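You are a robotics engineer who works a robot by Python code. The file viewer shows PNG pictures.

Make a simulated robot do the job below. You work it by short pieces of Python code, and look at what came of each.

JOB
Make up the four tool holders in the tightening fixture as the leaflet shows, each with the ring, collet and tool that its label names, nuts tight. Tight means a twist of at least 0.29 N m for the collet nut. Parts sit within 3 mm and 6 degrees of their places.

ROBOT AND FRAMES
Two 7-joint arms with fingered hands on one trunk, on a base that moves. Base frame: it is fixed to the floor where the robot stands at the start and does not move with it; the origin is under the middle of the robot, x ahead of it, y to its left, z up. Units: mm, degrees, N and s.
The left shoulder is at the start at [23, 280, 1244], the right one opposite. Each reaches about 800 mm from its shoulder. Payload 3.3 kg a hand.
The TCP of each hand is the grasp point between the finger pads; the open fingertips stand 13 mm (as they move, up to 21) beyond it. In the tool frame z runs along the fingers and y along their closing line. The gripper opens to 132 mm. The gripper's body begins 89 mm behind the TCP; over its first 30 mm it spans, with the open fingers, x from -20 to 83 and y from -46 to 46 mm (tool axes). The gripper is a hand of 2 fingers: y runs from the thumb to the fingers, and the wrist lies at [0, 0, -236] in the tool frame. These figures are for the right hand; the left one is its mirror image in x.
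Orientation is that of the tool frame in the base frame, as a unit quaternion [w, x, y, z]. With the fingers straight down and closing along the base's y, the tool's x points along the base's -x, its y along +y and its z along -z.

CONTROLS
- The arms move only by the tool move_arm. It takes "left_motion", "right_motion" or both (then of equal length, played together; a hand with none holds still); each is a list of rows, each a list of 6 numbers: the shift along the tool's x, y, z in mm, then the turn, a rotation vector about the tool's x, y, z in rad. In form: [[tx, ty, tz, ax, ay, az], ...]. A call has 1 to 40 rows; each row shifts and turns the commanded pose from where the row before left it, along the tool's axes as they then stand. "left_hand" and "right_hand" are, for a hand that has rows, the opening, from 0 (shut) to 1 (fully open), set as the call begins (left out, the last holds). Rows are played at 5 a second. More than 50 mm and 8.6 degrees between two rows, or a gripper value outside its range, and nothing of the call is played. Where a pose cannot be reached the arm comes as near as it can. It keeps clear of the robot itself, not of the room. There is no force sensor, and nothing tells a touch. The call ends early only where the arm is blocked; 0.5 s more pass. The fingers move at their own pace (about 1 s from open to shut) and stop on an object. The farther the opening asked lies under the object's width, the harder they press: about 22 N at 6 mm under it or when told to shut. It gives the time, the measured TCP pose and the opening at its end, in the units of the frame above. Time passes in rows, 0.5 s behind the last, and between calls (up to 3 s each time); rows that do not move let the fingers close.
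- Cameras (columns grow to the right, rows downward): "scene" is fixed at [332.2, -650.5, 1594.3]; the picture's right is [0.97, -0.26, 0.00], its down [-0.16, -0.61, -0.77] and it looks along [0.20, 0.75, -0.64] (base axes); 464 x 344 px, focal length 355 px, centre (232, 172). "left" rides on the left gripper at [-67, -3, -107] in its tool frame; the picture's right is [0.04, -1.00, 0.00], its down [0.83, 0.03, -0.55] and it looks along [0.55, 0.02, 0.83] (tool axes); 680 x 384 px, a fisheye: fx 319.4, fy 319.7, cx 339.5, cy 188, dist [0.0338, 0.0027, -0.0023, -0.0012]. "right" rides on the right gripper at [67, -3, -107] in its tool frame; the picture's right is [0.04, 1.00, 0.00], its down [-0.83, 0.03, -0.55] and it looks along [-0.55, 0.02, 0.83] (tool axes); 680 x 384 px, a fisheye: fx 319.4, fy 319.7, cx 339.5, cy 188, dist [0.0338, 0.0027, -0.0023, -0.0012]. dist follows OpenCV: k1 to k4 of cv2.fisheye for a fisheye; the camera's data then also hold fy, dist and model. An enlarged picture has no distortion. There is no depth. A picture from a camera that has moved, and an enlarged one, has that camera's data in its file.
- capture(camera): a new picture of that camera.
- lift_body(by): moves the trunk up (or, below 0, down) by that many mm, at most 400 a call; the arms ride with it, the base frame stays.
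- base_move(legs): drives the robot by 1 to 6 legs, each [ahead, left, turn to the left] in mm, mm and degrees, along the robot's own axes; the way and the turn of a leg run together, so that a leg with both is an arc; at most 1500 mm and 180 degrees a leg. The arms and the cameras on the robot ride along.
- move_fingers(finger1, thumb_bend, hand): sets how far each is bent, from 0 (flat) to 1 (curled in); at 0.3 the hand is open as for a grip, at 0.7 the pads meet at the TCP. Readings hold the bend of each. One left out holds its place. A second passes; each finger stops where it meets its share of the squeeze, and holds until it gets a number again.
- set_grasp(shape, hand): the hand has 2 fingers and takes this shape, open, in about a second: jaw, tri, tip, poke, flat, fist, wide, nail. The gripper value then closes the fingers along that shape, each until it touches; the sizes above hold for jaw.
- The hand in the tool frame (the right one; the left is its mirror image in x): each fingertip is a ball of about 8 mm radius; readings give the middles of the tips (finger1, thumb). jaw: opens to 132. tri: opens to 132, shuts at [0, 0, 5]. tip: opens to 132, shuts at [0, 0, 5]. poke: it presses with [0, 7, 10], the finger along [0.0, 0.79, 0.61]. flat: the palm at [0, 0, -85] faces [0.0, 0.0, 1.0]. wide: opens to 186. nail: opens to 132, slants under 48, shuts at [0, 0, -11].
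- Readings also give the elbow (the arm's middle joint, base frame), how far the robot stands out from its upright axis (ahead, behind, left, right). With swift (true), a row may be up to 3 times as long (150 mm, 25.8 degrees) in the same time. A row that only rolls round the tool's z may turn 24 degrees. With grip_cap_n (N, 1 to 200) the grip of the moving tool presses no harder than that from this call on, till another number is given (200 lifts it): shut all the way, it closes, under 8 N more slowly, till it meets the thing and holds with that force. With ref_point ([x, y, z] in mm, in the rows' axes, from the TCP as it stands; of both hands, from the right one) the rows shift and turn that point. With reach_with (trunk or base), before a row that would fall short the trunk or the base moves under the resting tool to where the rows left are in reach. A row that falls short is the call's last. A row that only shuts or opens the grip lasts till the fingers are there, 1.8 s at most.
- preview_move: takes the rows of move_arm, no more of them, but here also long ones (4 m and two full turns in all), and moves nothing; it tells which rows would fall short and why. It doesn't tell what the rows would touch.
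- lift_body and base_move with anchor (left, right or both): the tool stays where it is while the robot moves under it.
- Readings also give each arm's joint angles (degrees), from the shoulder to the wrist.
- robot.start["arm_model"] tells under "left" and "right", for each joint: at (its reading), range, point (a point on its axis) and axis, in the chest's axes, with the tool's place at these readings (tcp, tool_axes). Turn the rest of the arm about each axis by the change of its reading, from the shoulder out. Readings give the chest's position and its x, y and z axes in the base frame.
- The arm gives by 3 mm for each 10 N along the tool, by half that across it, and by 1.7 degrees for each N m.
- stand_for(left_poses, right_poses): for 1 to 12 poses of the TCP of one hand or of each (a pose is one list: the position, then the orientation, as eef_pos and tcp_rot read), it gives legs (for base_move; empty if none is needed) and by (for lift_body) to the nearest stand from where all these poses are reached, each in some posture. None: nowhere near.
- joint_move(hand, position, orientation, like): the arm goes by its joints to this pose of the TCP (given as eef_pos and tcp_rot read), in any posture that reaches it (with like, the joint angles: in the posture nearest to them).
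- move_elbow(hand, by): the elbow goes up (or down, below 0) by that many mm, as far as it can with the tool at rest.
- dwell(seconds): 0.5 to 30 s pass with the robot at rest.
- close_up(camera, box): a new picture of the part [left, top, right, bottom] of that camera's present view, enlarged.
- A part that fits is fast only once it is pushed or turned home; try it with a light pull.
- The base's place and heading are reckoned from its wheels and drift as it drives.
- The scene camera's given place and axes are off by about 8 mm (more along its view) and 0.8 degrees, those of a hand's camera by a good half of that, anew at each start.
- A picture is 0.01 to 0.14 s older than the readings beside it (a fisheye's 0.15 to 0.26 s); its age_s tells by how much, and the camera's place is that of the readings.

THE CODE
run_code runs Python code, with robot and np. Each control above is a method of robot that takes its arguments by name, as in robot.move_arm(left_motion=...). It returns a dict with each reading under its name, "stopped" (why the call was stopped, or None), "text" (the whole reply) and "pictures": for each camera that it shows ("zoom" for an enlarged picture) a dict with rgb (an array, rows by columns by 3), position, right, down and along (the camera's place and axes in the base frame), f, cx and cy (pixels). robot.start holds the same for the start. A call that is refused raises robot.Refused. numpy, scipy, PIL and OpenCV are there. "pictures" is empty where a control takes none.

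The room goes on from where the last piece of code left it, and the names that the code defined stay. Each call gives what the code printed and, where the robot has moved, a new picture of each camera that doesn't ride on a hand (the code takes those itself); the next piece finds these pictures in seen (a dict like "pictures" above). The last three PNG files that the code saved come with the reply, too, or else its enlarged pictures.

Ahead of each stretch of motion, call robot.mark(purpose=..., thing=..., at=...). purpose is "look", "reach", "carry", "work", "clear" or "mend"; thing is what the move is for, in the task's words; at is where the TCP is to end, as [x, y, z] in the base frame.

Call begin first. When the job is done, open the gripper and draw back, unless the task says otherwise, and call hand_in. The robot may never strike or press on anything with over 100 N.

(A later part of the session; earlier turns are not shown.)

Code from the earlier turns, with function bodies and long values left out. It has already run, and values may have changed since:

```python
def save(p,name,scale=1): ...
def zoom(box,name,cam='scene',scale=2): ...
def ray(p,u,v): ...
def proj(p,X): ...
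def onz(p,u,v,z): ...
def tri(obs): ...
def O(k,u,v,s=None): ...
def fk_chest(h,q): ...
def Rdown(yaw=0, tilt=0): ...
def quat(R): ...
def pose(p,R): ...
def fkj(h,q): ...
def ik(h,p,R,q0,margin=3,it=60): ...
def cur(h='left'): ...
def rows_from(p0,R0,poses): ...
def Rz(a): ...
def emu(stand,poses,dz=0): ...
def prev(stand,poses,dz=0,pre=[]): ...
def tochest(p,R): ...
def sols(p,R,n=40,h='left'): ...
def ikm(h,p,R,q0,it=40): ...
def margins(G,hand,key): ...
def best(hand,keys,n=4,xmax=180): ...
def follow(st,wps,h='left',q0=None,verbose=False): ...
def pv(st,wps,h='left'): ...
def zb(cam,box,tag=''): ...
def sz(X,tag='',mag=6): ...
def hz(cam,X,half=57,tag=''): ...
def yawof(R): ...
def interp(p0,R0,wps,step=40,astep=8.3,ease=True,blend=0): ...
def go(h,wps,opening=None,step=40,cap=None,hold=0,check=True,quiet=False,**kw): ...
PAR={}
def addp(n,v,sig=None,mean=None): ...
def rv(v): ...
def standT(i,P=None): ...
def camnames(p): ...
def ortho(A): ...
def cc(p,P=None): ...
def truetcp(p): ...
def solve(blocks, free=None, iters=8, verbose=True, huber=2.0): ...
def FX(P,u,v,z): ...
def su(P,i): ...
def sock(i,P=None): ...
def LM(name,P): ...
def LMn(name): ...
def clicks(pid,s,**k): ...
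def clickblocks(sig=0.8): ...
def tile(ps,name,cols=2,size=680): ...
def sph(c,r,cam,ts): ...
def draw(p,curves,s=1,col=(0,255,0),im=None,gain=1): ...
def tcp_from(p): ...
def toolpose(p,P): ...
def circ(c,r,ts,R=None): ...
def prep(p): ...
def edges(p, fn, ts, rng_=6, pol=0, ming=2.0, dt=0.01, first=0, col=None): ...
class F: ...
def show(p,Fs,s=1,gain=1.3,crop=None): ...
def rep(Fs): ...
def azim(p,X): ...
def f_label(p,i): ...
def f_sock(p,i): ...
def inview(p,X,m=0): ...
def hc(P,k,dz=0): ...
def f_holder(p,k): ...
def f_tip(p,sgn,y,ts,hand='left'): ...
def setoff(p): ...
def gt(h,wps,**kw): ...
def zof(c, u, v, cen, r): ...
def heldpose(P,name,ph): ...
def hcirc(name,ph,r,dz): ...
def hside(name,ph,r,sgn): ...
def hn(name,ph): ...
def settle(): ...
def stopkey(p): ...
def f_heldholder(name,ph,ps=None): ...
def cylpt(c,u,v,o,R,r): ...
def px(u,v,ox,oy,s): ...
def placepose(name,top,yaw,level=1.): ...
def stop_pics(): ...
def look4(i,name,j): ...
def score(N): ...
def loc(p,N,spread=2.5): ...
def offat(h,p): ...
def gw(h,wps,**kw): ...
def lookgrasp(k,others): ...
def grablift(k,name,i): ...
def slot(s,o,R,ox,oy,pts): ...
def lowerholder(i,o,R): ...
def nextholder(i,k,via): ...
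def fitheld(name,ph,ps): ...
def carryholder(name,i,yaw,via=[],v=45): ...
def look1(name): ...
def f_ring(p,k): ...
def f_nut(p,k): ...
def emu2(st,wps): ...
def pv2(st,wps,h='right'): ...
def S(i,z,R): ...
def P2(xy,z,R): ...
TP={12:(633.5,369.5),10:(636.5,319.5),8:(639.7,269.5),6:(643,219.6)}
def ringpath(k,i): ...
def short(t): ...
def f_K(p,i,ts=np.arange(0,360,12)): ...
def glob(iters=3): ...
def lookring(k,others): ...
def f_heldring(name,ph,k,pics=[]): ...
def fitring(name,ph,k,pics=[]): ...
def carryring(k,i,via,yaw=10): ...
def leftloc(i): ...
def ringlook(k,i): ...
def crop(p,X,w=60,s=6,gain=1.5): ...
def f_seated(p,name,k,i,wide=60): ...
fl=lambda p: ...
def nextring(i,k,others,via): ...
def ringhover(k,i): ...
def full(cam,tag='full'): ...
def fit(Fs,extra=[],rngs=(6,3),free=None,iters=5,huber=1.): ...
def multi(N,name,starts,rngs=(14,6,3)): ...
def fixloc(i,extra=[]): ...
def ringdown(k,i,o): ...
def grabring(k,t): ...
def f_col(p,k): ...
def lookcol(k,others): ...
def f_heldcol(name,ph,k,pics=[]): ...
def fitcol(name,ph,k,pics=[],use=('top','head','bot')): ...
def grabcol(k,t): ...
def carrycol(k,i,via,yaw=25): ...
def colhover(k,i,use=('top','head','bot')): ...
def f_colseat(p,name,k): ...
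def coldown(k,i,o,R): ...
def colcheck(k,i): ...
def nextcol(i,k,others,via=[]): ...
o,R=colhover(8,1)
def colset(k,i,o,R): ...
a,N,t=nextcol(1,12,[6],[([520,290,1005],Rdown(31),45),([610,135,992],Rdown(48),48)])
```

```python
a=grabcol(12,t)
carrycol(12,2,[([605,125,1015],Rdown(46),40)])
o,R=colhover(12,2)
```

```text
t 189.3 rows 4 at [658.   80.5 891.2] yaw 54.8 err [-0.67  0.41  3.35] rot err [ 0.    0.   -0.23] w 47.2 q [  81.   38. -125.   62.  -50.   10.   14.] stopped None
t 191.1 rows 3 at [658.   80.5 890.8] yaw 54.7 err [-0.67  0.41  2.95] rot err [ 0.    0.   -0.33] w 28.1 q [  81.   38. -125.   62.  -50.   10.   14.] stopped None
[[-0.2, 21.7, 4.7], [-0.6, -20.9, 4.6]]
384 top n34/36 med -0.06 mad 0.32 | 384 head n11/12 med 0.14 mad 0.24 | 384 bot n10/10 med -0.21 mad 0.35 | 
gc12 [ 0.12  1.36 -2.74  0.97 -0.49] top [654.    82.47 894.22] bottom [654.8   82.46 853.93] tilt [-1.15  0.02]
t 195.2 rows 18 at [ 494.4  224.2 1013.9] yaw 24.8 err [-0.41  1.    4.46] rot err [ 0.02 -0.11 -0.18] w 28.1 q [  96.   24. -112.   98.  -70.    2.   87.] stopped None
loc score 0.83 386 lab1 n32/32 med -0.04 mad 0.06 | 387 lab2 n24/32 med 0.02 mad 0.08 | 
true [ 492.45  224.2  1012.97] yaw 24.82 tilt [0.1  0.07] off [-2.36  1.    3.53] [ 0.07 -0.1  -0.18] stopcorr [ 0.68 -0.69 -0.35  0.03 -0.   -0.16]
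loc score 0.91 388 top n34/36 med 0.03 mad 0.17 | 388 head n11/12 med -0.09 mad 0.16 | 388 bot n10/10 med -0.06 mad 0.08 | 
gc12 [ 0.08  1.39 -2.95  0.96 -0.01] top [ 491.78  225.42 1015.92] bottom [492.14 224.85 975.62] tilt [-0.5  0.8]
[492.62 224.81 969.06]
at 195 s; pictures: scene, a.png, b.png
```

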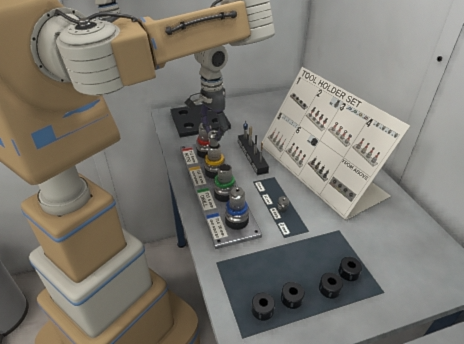

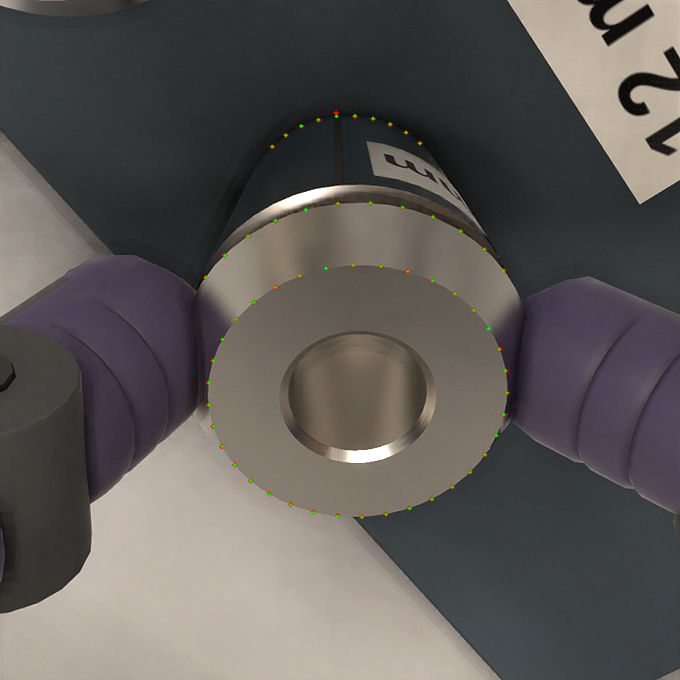

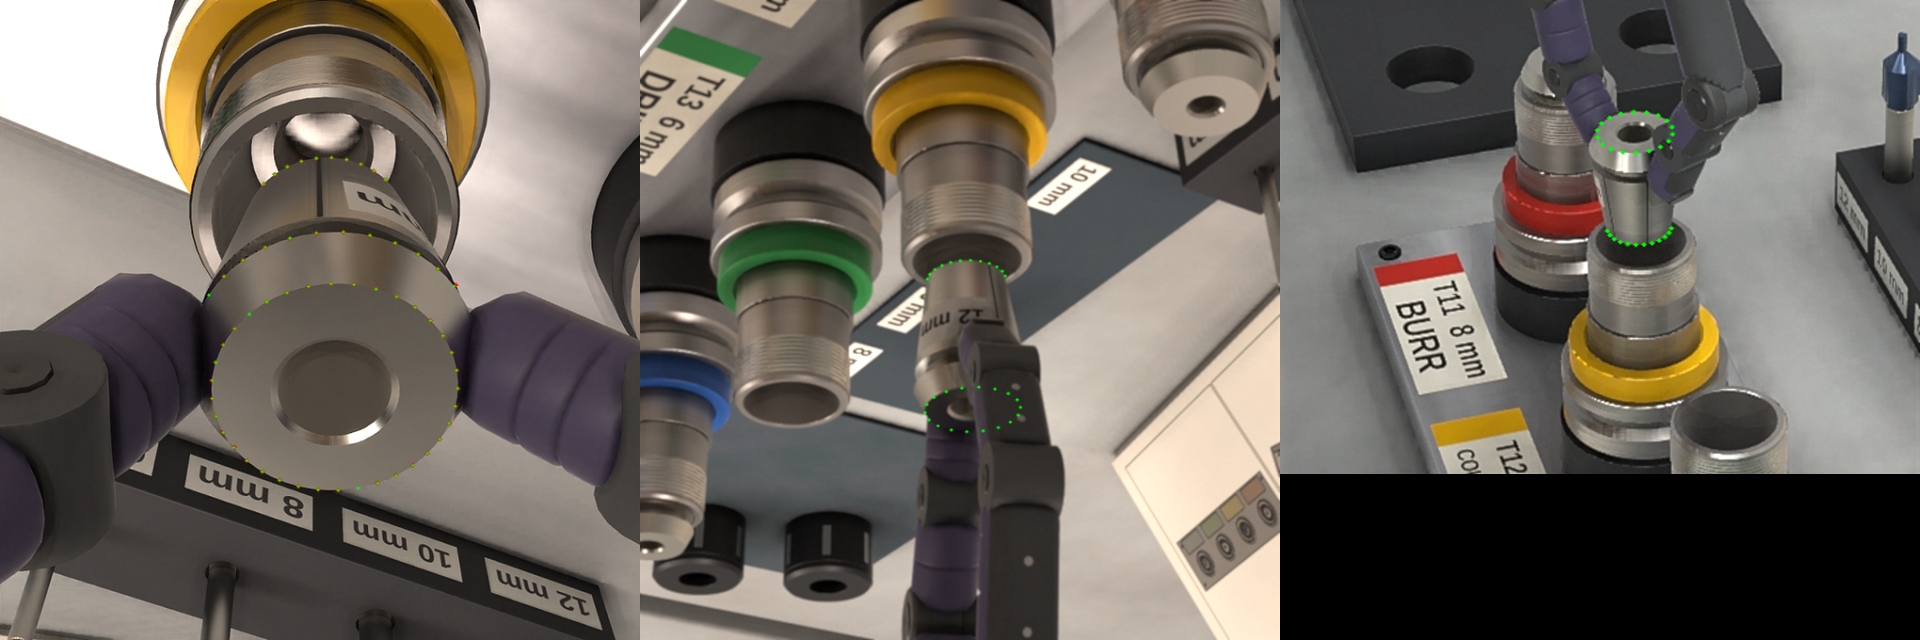

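```python
tq2=hz('right',[640,290,910],100,'tools')
colset(12,2,o,R)
```

```text
d [ 0.7 -0.4  0. ]
t 197.1 rows 8 at [495.5 223.4 981.7] yaw 24.7 err [-0.01  0.59  3.93] rot err [ 0.22  0.05 -0.29] w 28.6 q [  91.   23. -113.   95.  -67.   -1.   85.] stopped None
t 198.3 rows 2 at [495.2 222.4 981.2] yaw 24.8 err [-0.31 -0.41  3.43] rot err [-0.11 -0.02 -0.18] w 47.3 q [  91.   23. -113.   95.  -67.   -1.   85.] stopped None
loc score 0.82 396 lab1 n32/32 med -0.04 mad 0.07 | 397 lab2 n22/32 med 0.00 mad 0.09 | 
true [493.42 222.84 979.95] yaw 24.84 tilt [-0.03  0.  ] off [-2.09  0.03  2.18] [ 0.    0.03 -0.16] stopcorr [ 1.14  0.71 -0.19  0.04 -0.   -0.03]
loc score 0.91 
398 top n34/36 med 0.04 mad 0.09 | 398 head n12/12 med -0.17 mad 0.21 | 
Q2 [493.04 225.08 979.94] K [492.62 224.81 969.06] 0.8969818498650093
at 198 s; pictures: scene, c.png
```

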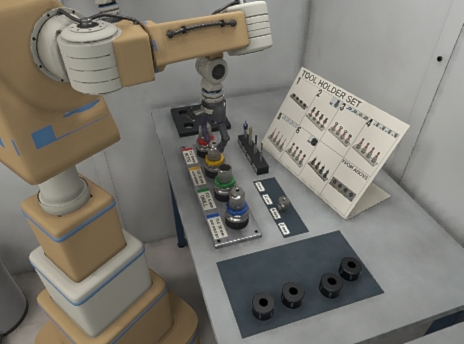

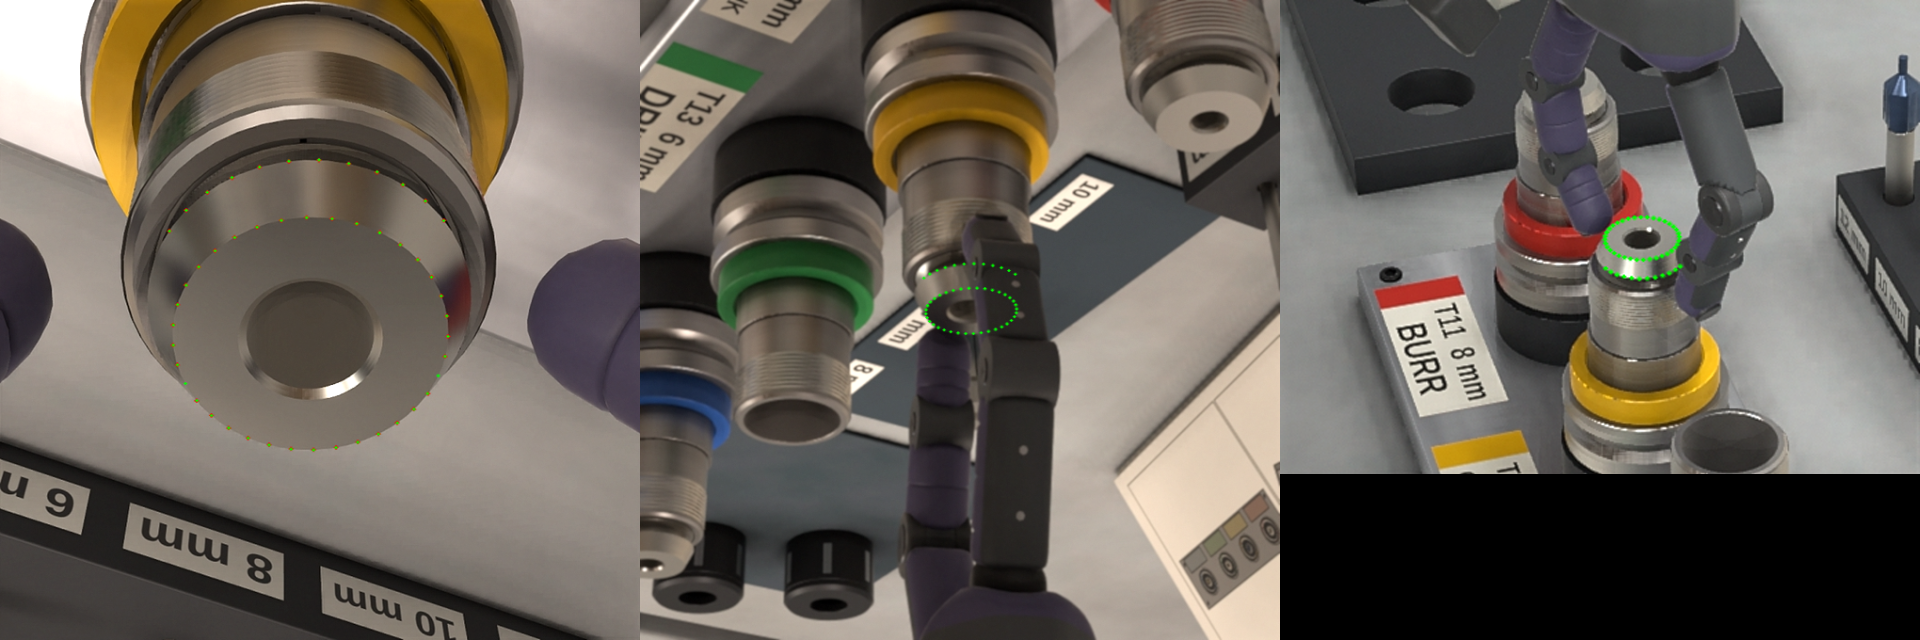

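```python
Y55=Rdown(25)
a,N,t=nextcol(2,6,[],[([530,180,1005],Rdown(25),45),([610,70,985],Rdown(25),48)])
```

```text
t 202.2 rows 15 at [649.1  27.5 899.8] yaw 24.8 err [-1.16  0.34  2.  ] rot err [ 0.    0.   -0.18] w 47.4 q [  82.   49. -123.   73.  -51.    5.   41.] stopped None
loc score 0.50 405 ct6 n23/24 med -0.04 mad 0.21 | 405 cb6 n12/12 med 1.20 mad 1.20 | 
true [648.24  27.1  900.3 ] yaw 24.90 tilt [-0.    0.05] off [-2.02 -0.05  2.5 ] [ 0.05  0.   -0.1 ] stopcorr [ 0.86 -0.99  0.57  0.01  0.01 -0.  ]
centring [0.83 0.62] in tool [-1.01  0.21  6.89]
at 202 s; pictures: scene, a.png, b.png
```

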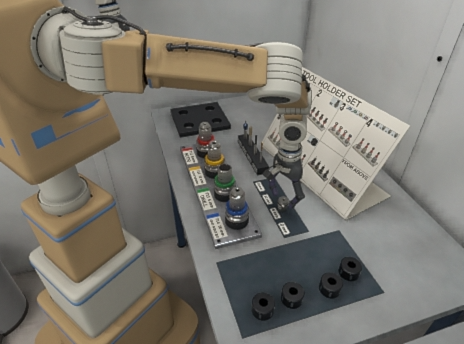

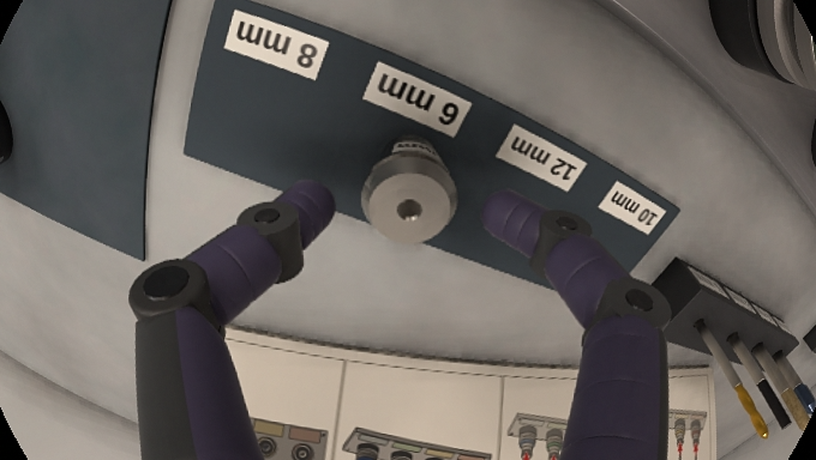

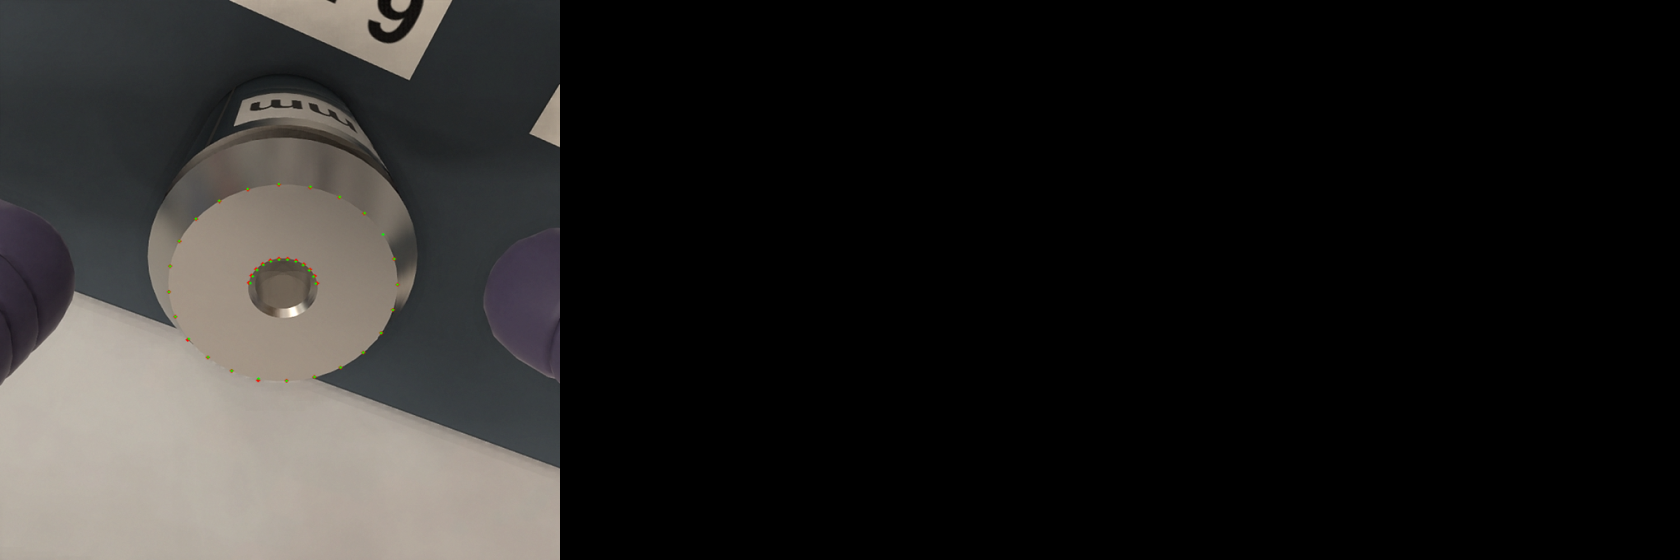

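```python
tq3=hz('right',[640,290,920],70,'tools')
a=grabcol(6,t)
carrycol(6,3,[([595,60,1015],Rdown(25),40)])
o,R=colhover(6,3)
```

```text
t 203.4 rows 4 at [650.7  27.7 890.8] yaw 24.8 err [-0.39 -0.08  3.5 ] rot err [ 0.    0.   -0.18] w 47.4 q [  81.   48. -123.   71.  -50.    6.   41.] stopped None
t 204.9 rows 3 at [650.6  27.6 890.3] yaw 24.8 err [-0.49 -0.18  3.  ] rot err [ 0.    0.   -0.18] w 27.2 q [  81.   48. -123.   71.  -49.    6.   41.] stopped None
[[-0.4, 20.7, 4.8], [0.5, -21.4, 3.8]]
408 top n35/36 med 0.08 mad 0.16 | 408 head n12/12 med -0.18 mad 0.31 | 408 bot n9/10 med 0.07 mad 0.65 | 
gc6 [ 0.13  0.49 -3.57  0.93 -0.2 ] top [648.18  30.11 893.  ] bottom [648.56  29.65 852.7 ] tilt [-0.55  0.67]
t 208.4 rows 17 at [ 501.7  116.  1011.8] yaw 24.8 err [0.29 0.84 3.39] rot err [ 0.    0.   -0.18] w 27.0 q [  95.   44. -112.  118.  -72.   -5.   85.] stopped None
loc score 0.85 410 lab1 n32/32 med 0.01 mad 0.06 | 411 lab2 n30/32 med -0.00 mad 0.07 | 412 lab3 n23/32 med 0.03 mad 0.12 | 
true [ 499.61  116.94 1011.77] yaw 24.82 tilt [0.18 0.07] off [-1.8   1.77  3.35] [ 0.07 -0.18 -0.18] stopcorr [ 0.3  -0.05  0.27  0.06  0.01 -0.11]
loc score 0.84 413 top n35/36 med 0.12 mad 0.20 | 413 head n12/12 med -0.07 mad 0.22 | 413 bot n10/10 med -0.14 mad 0.17 | 
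gc6 [ 0.09  0.62 -3.48  0.8  -0.03] top [ 499.26  117.45 1015.25] bottom [499.64 117.   974.95] tilt [-0.54  0.65]
[499.69 115.91 969.04]
at 208 s; pictures: scene, a.png, b.png
```

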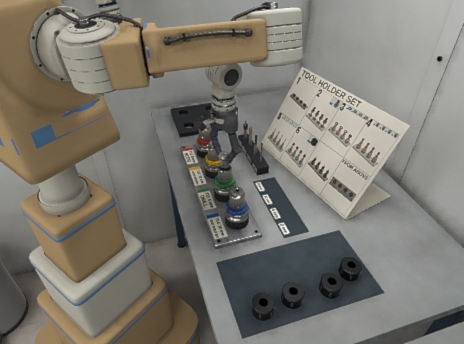

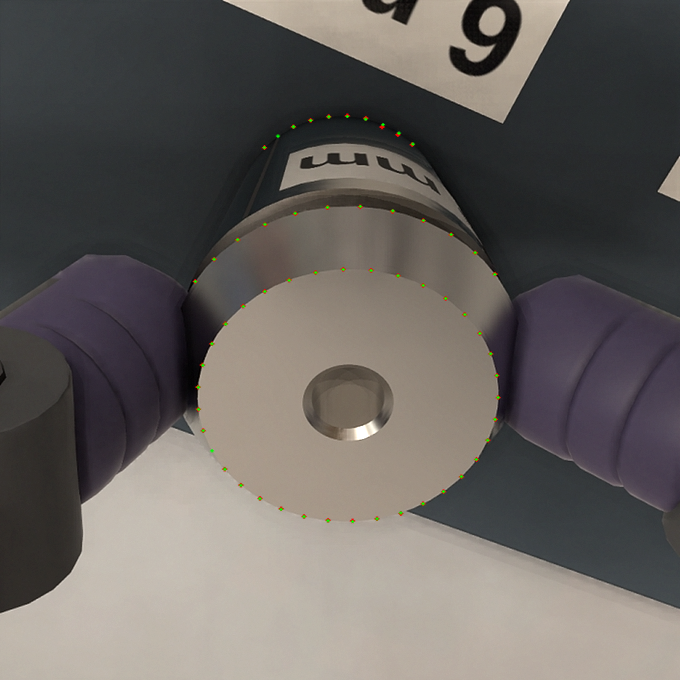

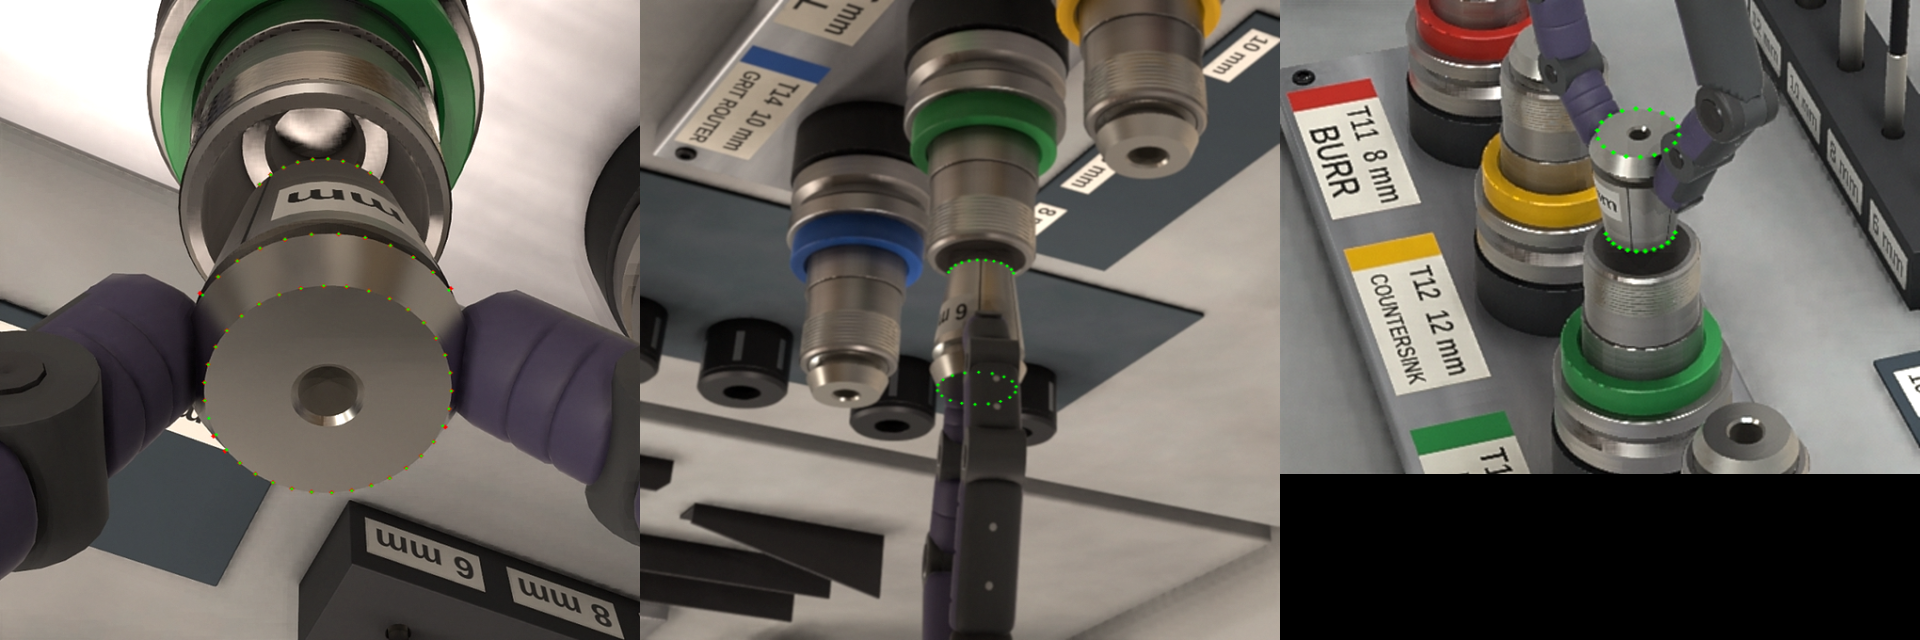

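```python
import inspect
colset(6,3,o,R)
```

```text
d [ 0.29 -1.38  0.  ]
t 210.2 rows 8 at [502.2 116.  981.9] yaw 24.8 err [0.5  2.21 3.95] rot err [ 0.    0.   -0.18] w 27.6 q [  90.   44. -114.  114.  -68.   -9.   82.] stopped None
t 211.4 rows 2 at [501.8 115.3 982.4] yaw 24.8 err [0.1  1.51 4.45] rot err [ 0.    0.   -0.18] w 48.0 q [  91.   44. -114.  114.  -68.   -9.   82.] stopped None
loc score 0.88 420 lab1 n32/32 med 0.05 mad 0.07 | 421 lab2 n32/32 med 0.01 mad 0.09 | 422 lab3 n23/32 med -0.03 mad 0.07 | 
true [500.09 114.71 981.68] yaw 24.82 tilt [0.03 0.06] off [-1.62  0.92  3.73] [ 0.06 -0.03 -0.18] stopcorr [ 0.9  -0.53  0.15  0.06 -0.   -0.17]
loc score 0.83 
423 top n31/36 med 0.04 mad 0.13 | 423 head n12/12 med -0.16 mad 0.19 | 
Q3 [499.57 116.01 980.22] K [499.69 115.91 969.04] 0.817327538398971
at 211 s; pictures: scene, c.png
```

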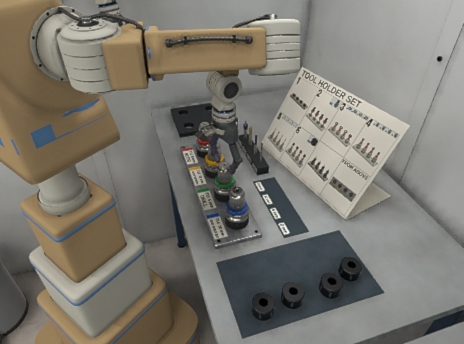

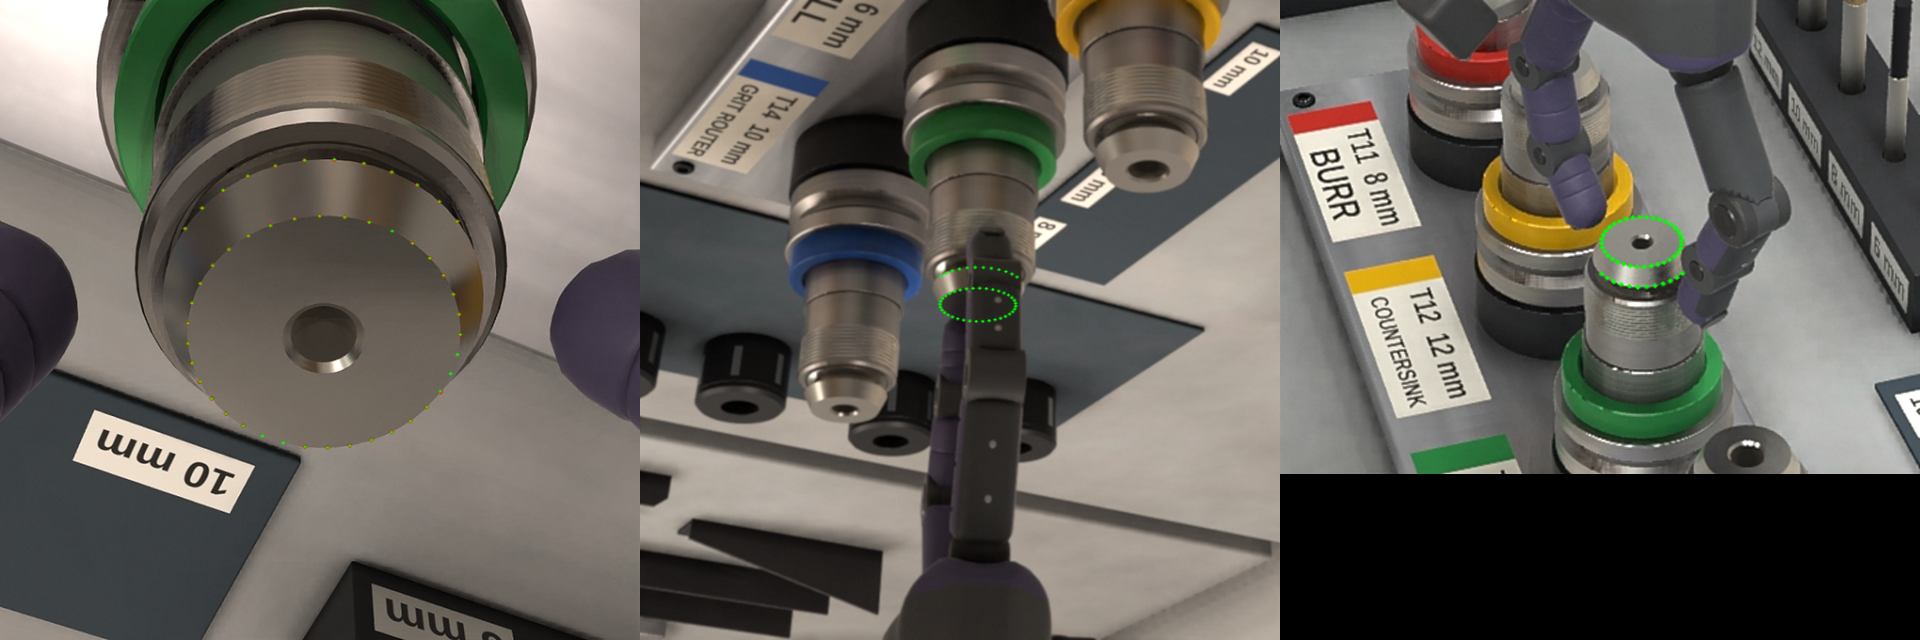

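```python
print([m for m in dir(F) if not m.startswith('__')])
print(TP,[k for k in PAR if not k.startswith('s_') and not k.startswith('stop')][:120])
a=sz(np.array([635,345,920]));b=sz(np.array([641,245,920]))
fl=full('left');fr=full('right')
tile([a,b,fl,fr],'a.png',2,900)
```

```text
['block', 'meas', 'res']
{12: (633.5, 369.5), 10: (636.5, 319.5), 8: (639.7, 269.5), 6: (643, 219.6)} ['m_left', 'm_right', 'm_scene', 'stand0', 'stand1', 'fx', 'fz', 'lab', 'scr', 'rfr', 'mat1', 'mat2', 'rnr', 'snr', 'hD', 'hB', 'hA', 'hC', 'sfr', 'mat0', 'snl', 'sfl', 'mat3', 'sr', 'bl', 'br', 'bs', 'hg', 'hz', 'HA', 'HB', 'HC', 'HD', 'tipl', 'gC', 'gD', 'gA', 'gB', 'gB2', 'gB3', 'tmp', 'matz', 'rg', 'ng', 'Rgreen', 'Rred', 'Rblue', 'Ryellow', 'N1', 'N2', 'N3', 'N4', 'stand2', 'K1', 'K2', 'K3', 'K4', 'tipr', 'ggreen', 'sg', 'gred', 'sred', 'gblue', 'sblue', 'gyellow', 'syellow', 'C8', 'cb8', 'C6', 'cb6', 'C12', 'cb12', 'C10', 'cb10', 'cg', 'gc10', 'Q4', 'gc8', 'Q1', 'gc12', 'Q2', 'gc6', 'Q3']
at 211 s; pictures: a.png
```

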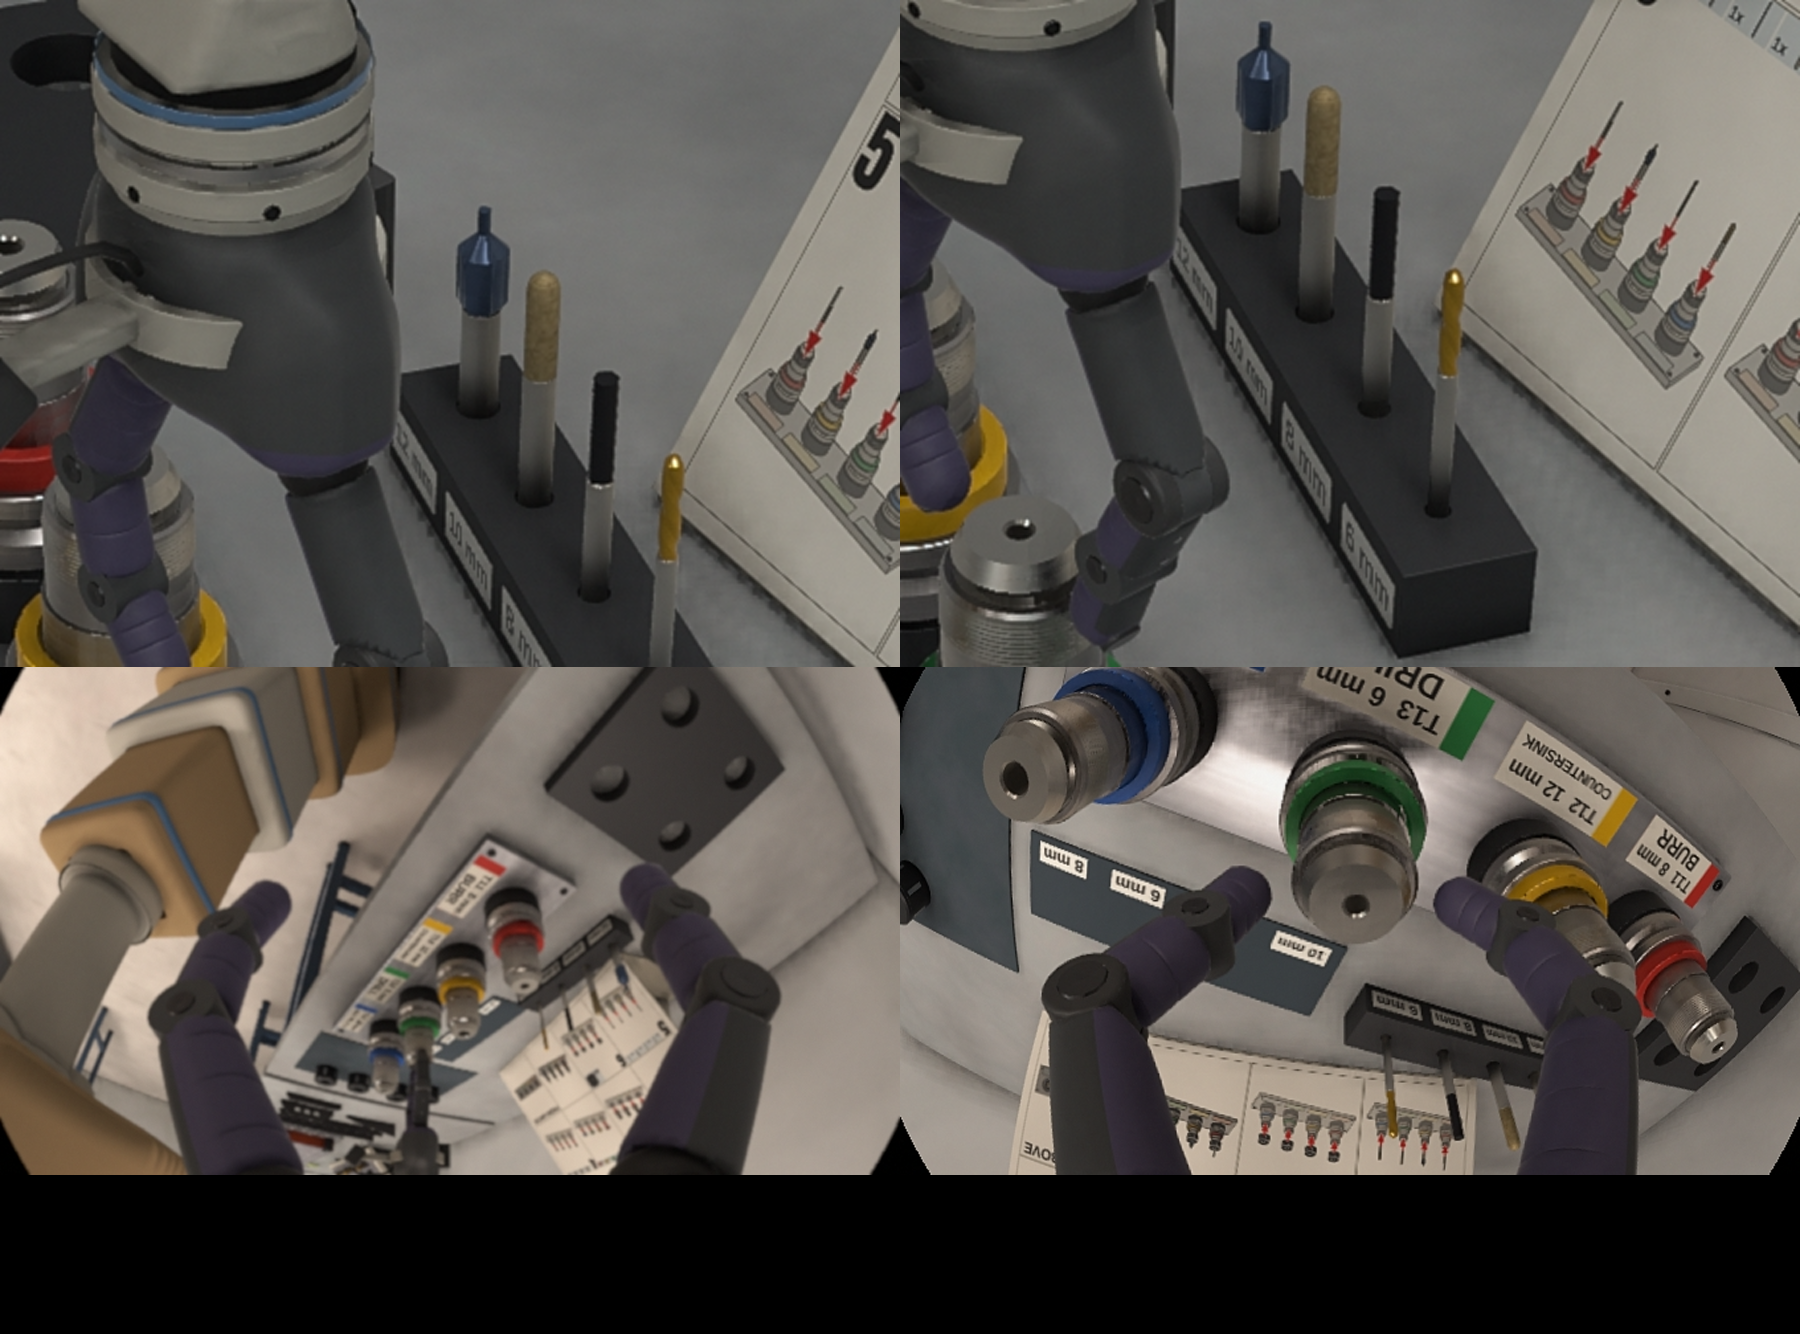

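```python
p,N,ps=fixloc(3)
ta=hz('right',np.array([642,245,915]),57,'tools');tb=hz('right',np.array([637,300,915]),57,'tools')
pl_,NL=leftloc(3)
tc=hz('left',np.array([641,250,915]),57,'tools');td=hz('left',np.array([635,345,915]),57,'tools')
te,tf=b,a
def toolpts(k,top):return np.array([[*TP[k][:2],z] for z in np.linspace(882,top,8)])
tops={12:950,10:956,8:953,6:961}
tile([draw(q,[toolpts(k,tops[k]) for k in TP],gain=1.3) for q in (ta,tb,tc,td)],'a.png',2,900)
```

```text
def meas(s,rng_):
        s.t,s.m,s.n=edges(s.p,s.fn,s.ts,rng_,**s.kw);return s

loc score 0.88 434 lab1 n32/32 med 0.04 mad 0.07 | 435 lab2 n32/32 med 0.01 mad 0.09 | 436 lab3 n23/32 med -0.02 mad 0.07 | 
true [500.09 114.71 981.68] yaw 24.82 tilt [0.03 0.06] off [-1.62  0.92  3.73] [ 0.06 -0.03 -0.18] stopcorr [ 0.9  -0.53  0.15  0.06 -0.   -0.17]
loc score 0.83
at 211 s; pictures: a.png
```

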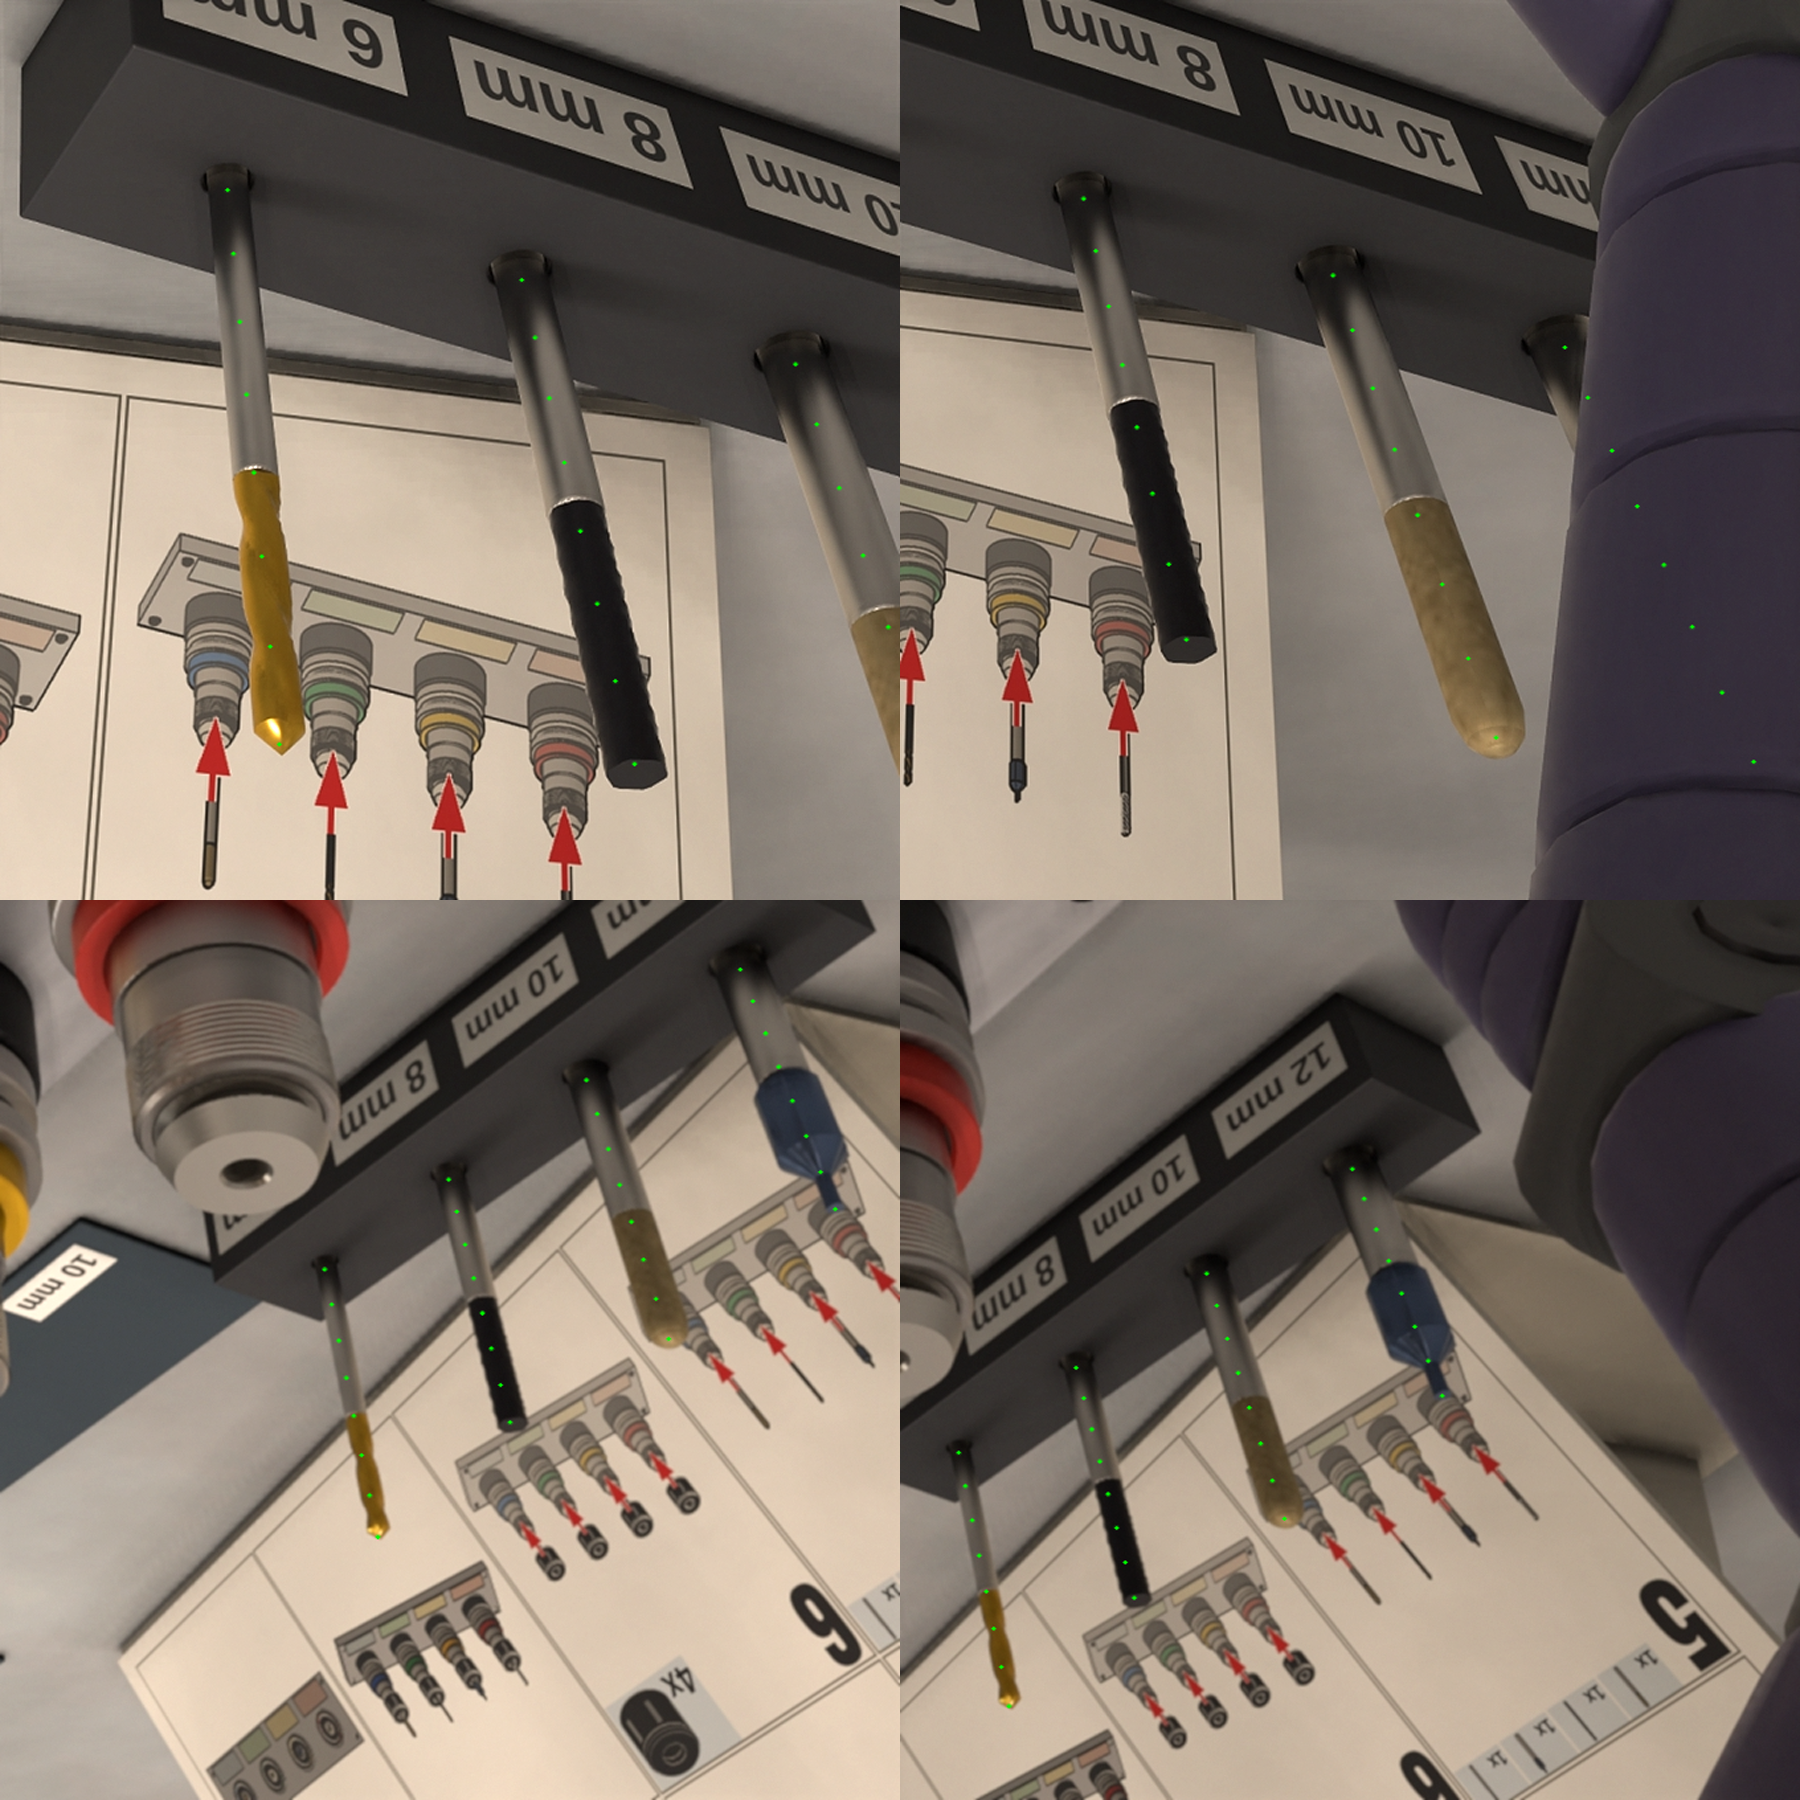

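```python
def taxis(P,k,z):
    g=P['T%d'%k];z=np.atleast_1d(np.array(z,float));return np.c_[g[0]+g[2]*(z-920),g[1]+g[3]*(z-920),z]
def tside(k,r,sgn):
    def fn(P,c,ts):
        X=taxis(P,k,ts);d=c['position']-X.mean(0);L=np.hypot(d[0],d[1]);a=np.arctan2(d[1],d[0])+sgn*np.arccos(r/L)
        return X+[r*np.cos(a),r*np.sin(a),0]
    return fn
TZ={6:(890,925),8:(890,950),10:(890,948),12:(890,913)}
def f_tool(p,k,zr=None,sig=1.):
    z0,z1=zr or TZ[k]
    return[F(p,['T%d'%k],tside(k,k/2,s),np.linspace(z0,z1,16),'t%d%+d'%(k,s),ming=1.5,sig=sig) for s in(1,-1)]
for k in TP:addp('T%d'%k,[*TP[k],0,0],[5,5,.03,.03])
views={6:[ta,tc,te],8:[ta,tb,tc,td,te],10:[tb,tc,td,te,tf],12:[tc,td,te,tf]}
TF={}
for k in TP:
    G=sum([f_tool(q,k,sig=1 if q['cam']!='scene' else 1.5) for q in views[k]],[]);TF[k]=G
    S_=fit(G,rngs=(6,3,3),free=lambda n:n=='T%d'%k);rep(G);print(k,PAR['T%d'%k][:2],np.degrees(PAR['T%d'%k][2:]),S_['T%d'%k][:2])
G=sum(TF.values(),[])
tile([show(q,G) for q in (ta,tb,tc,td,te,tf)],'a.png',3,660)
```

```text
442 t12+1 n14/16 med -0.01 mad 0.07 | 442 t12-1 n14/16 med 0.78 mad 1.35 | 443 t12+1 n14/16 med -0.37 mad 0.37 | 443 t12-1 n15/16 med 0.22 mad 1.01 | 430 t12+1 n16/16 med -0.49 mad 0.49 | 430 t12-1 n15/16 med 0.26 mad 0.34 | 429 t12+1 n16/16 med -0.44 mad 0.44 | 429 t12-1 n16/16 med 0.34 mad 0.34 | 
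12 [633.46 369.77] [-0.27  0.47] [0.26 0.17]
438 t10+1 n16/16 med -0.21 mad 0.25 | 438 t10-1 n16/16 med 0.33 mad 0.33 | 442 t10+1 n14/16 med -0.45 mad 0.49 | 442 t10-1 n15/16 med 0.32 mad 0.35 | 443 t10+1 n13/16 med -0.63 mad 0.72 | 443 t10-1 n15/16 med 0.11 mad 0.18 | 430 t10+1 n16/16 med -0.25 mad 0.40 | 430 t10-1 n16/16 med -0.10 mad 0.18 | 429 t10+1 n16/16 med -0.33 mad 0.42 | 429 t10-1 n16/16 med -0.15 mad 0.20 | 
10 [636.77 319.67] [0.04 0.17] [0.04 0.04]
437 t8+1 n16/16 med -0.01 mad 0.43 | 437 t8-1 n9/16 med 0.93 mad 1.25 | 438 t8+1 n16/16 med -0.37 mad 0.37 | 438 t8-1 n13/16 med 2.98 mad 2.98 | 442 t8+1 n15/16 med -0.75 mad 0.75 | 442 t8-1 n16/16 med 1.77 mad 1.77 | 443 t8+1 n15/16 med -0.87 mad 0.87 | 443 t8-1 n16/16 med 1.39 mad 1.39 | 430 t8+1 n16/16 med -0.63 mad 0.63 | 430 t8-1 n16/16 med 0.81 mad 0.81 | 
8 [639.93 269.98] [-0.24  0.77] [0.05 0.05]
437 t6+1 n16/16 med -0.30 mad 0.33 | 437 t6-1 n15/16 med 0.33 mad 0.33 | 442 t6+1 n16/16 med -0.46 mad 0.47 | 442 t6-1 n16/16 med 0.48 mad 0.62 | 430 t6+1 n15/16 med 0.13 mad 0.36 | 430 t6-1 n15/16 med -0.22 mad 0.37 | 
6 [643.29 220.03] [0.09 0.16] [0.1  0.08]
at 211 s; pictures: a.png
```

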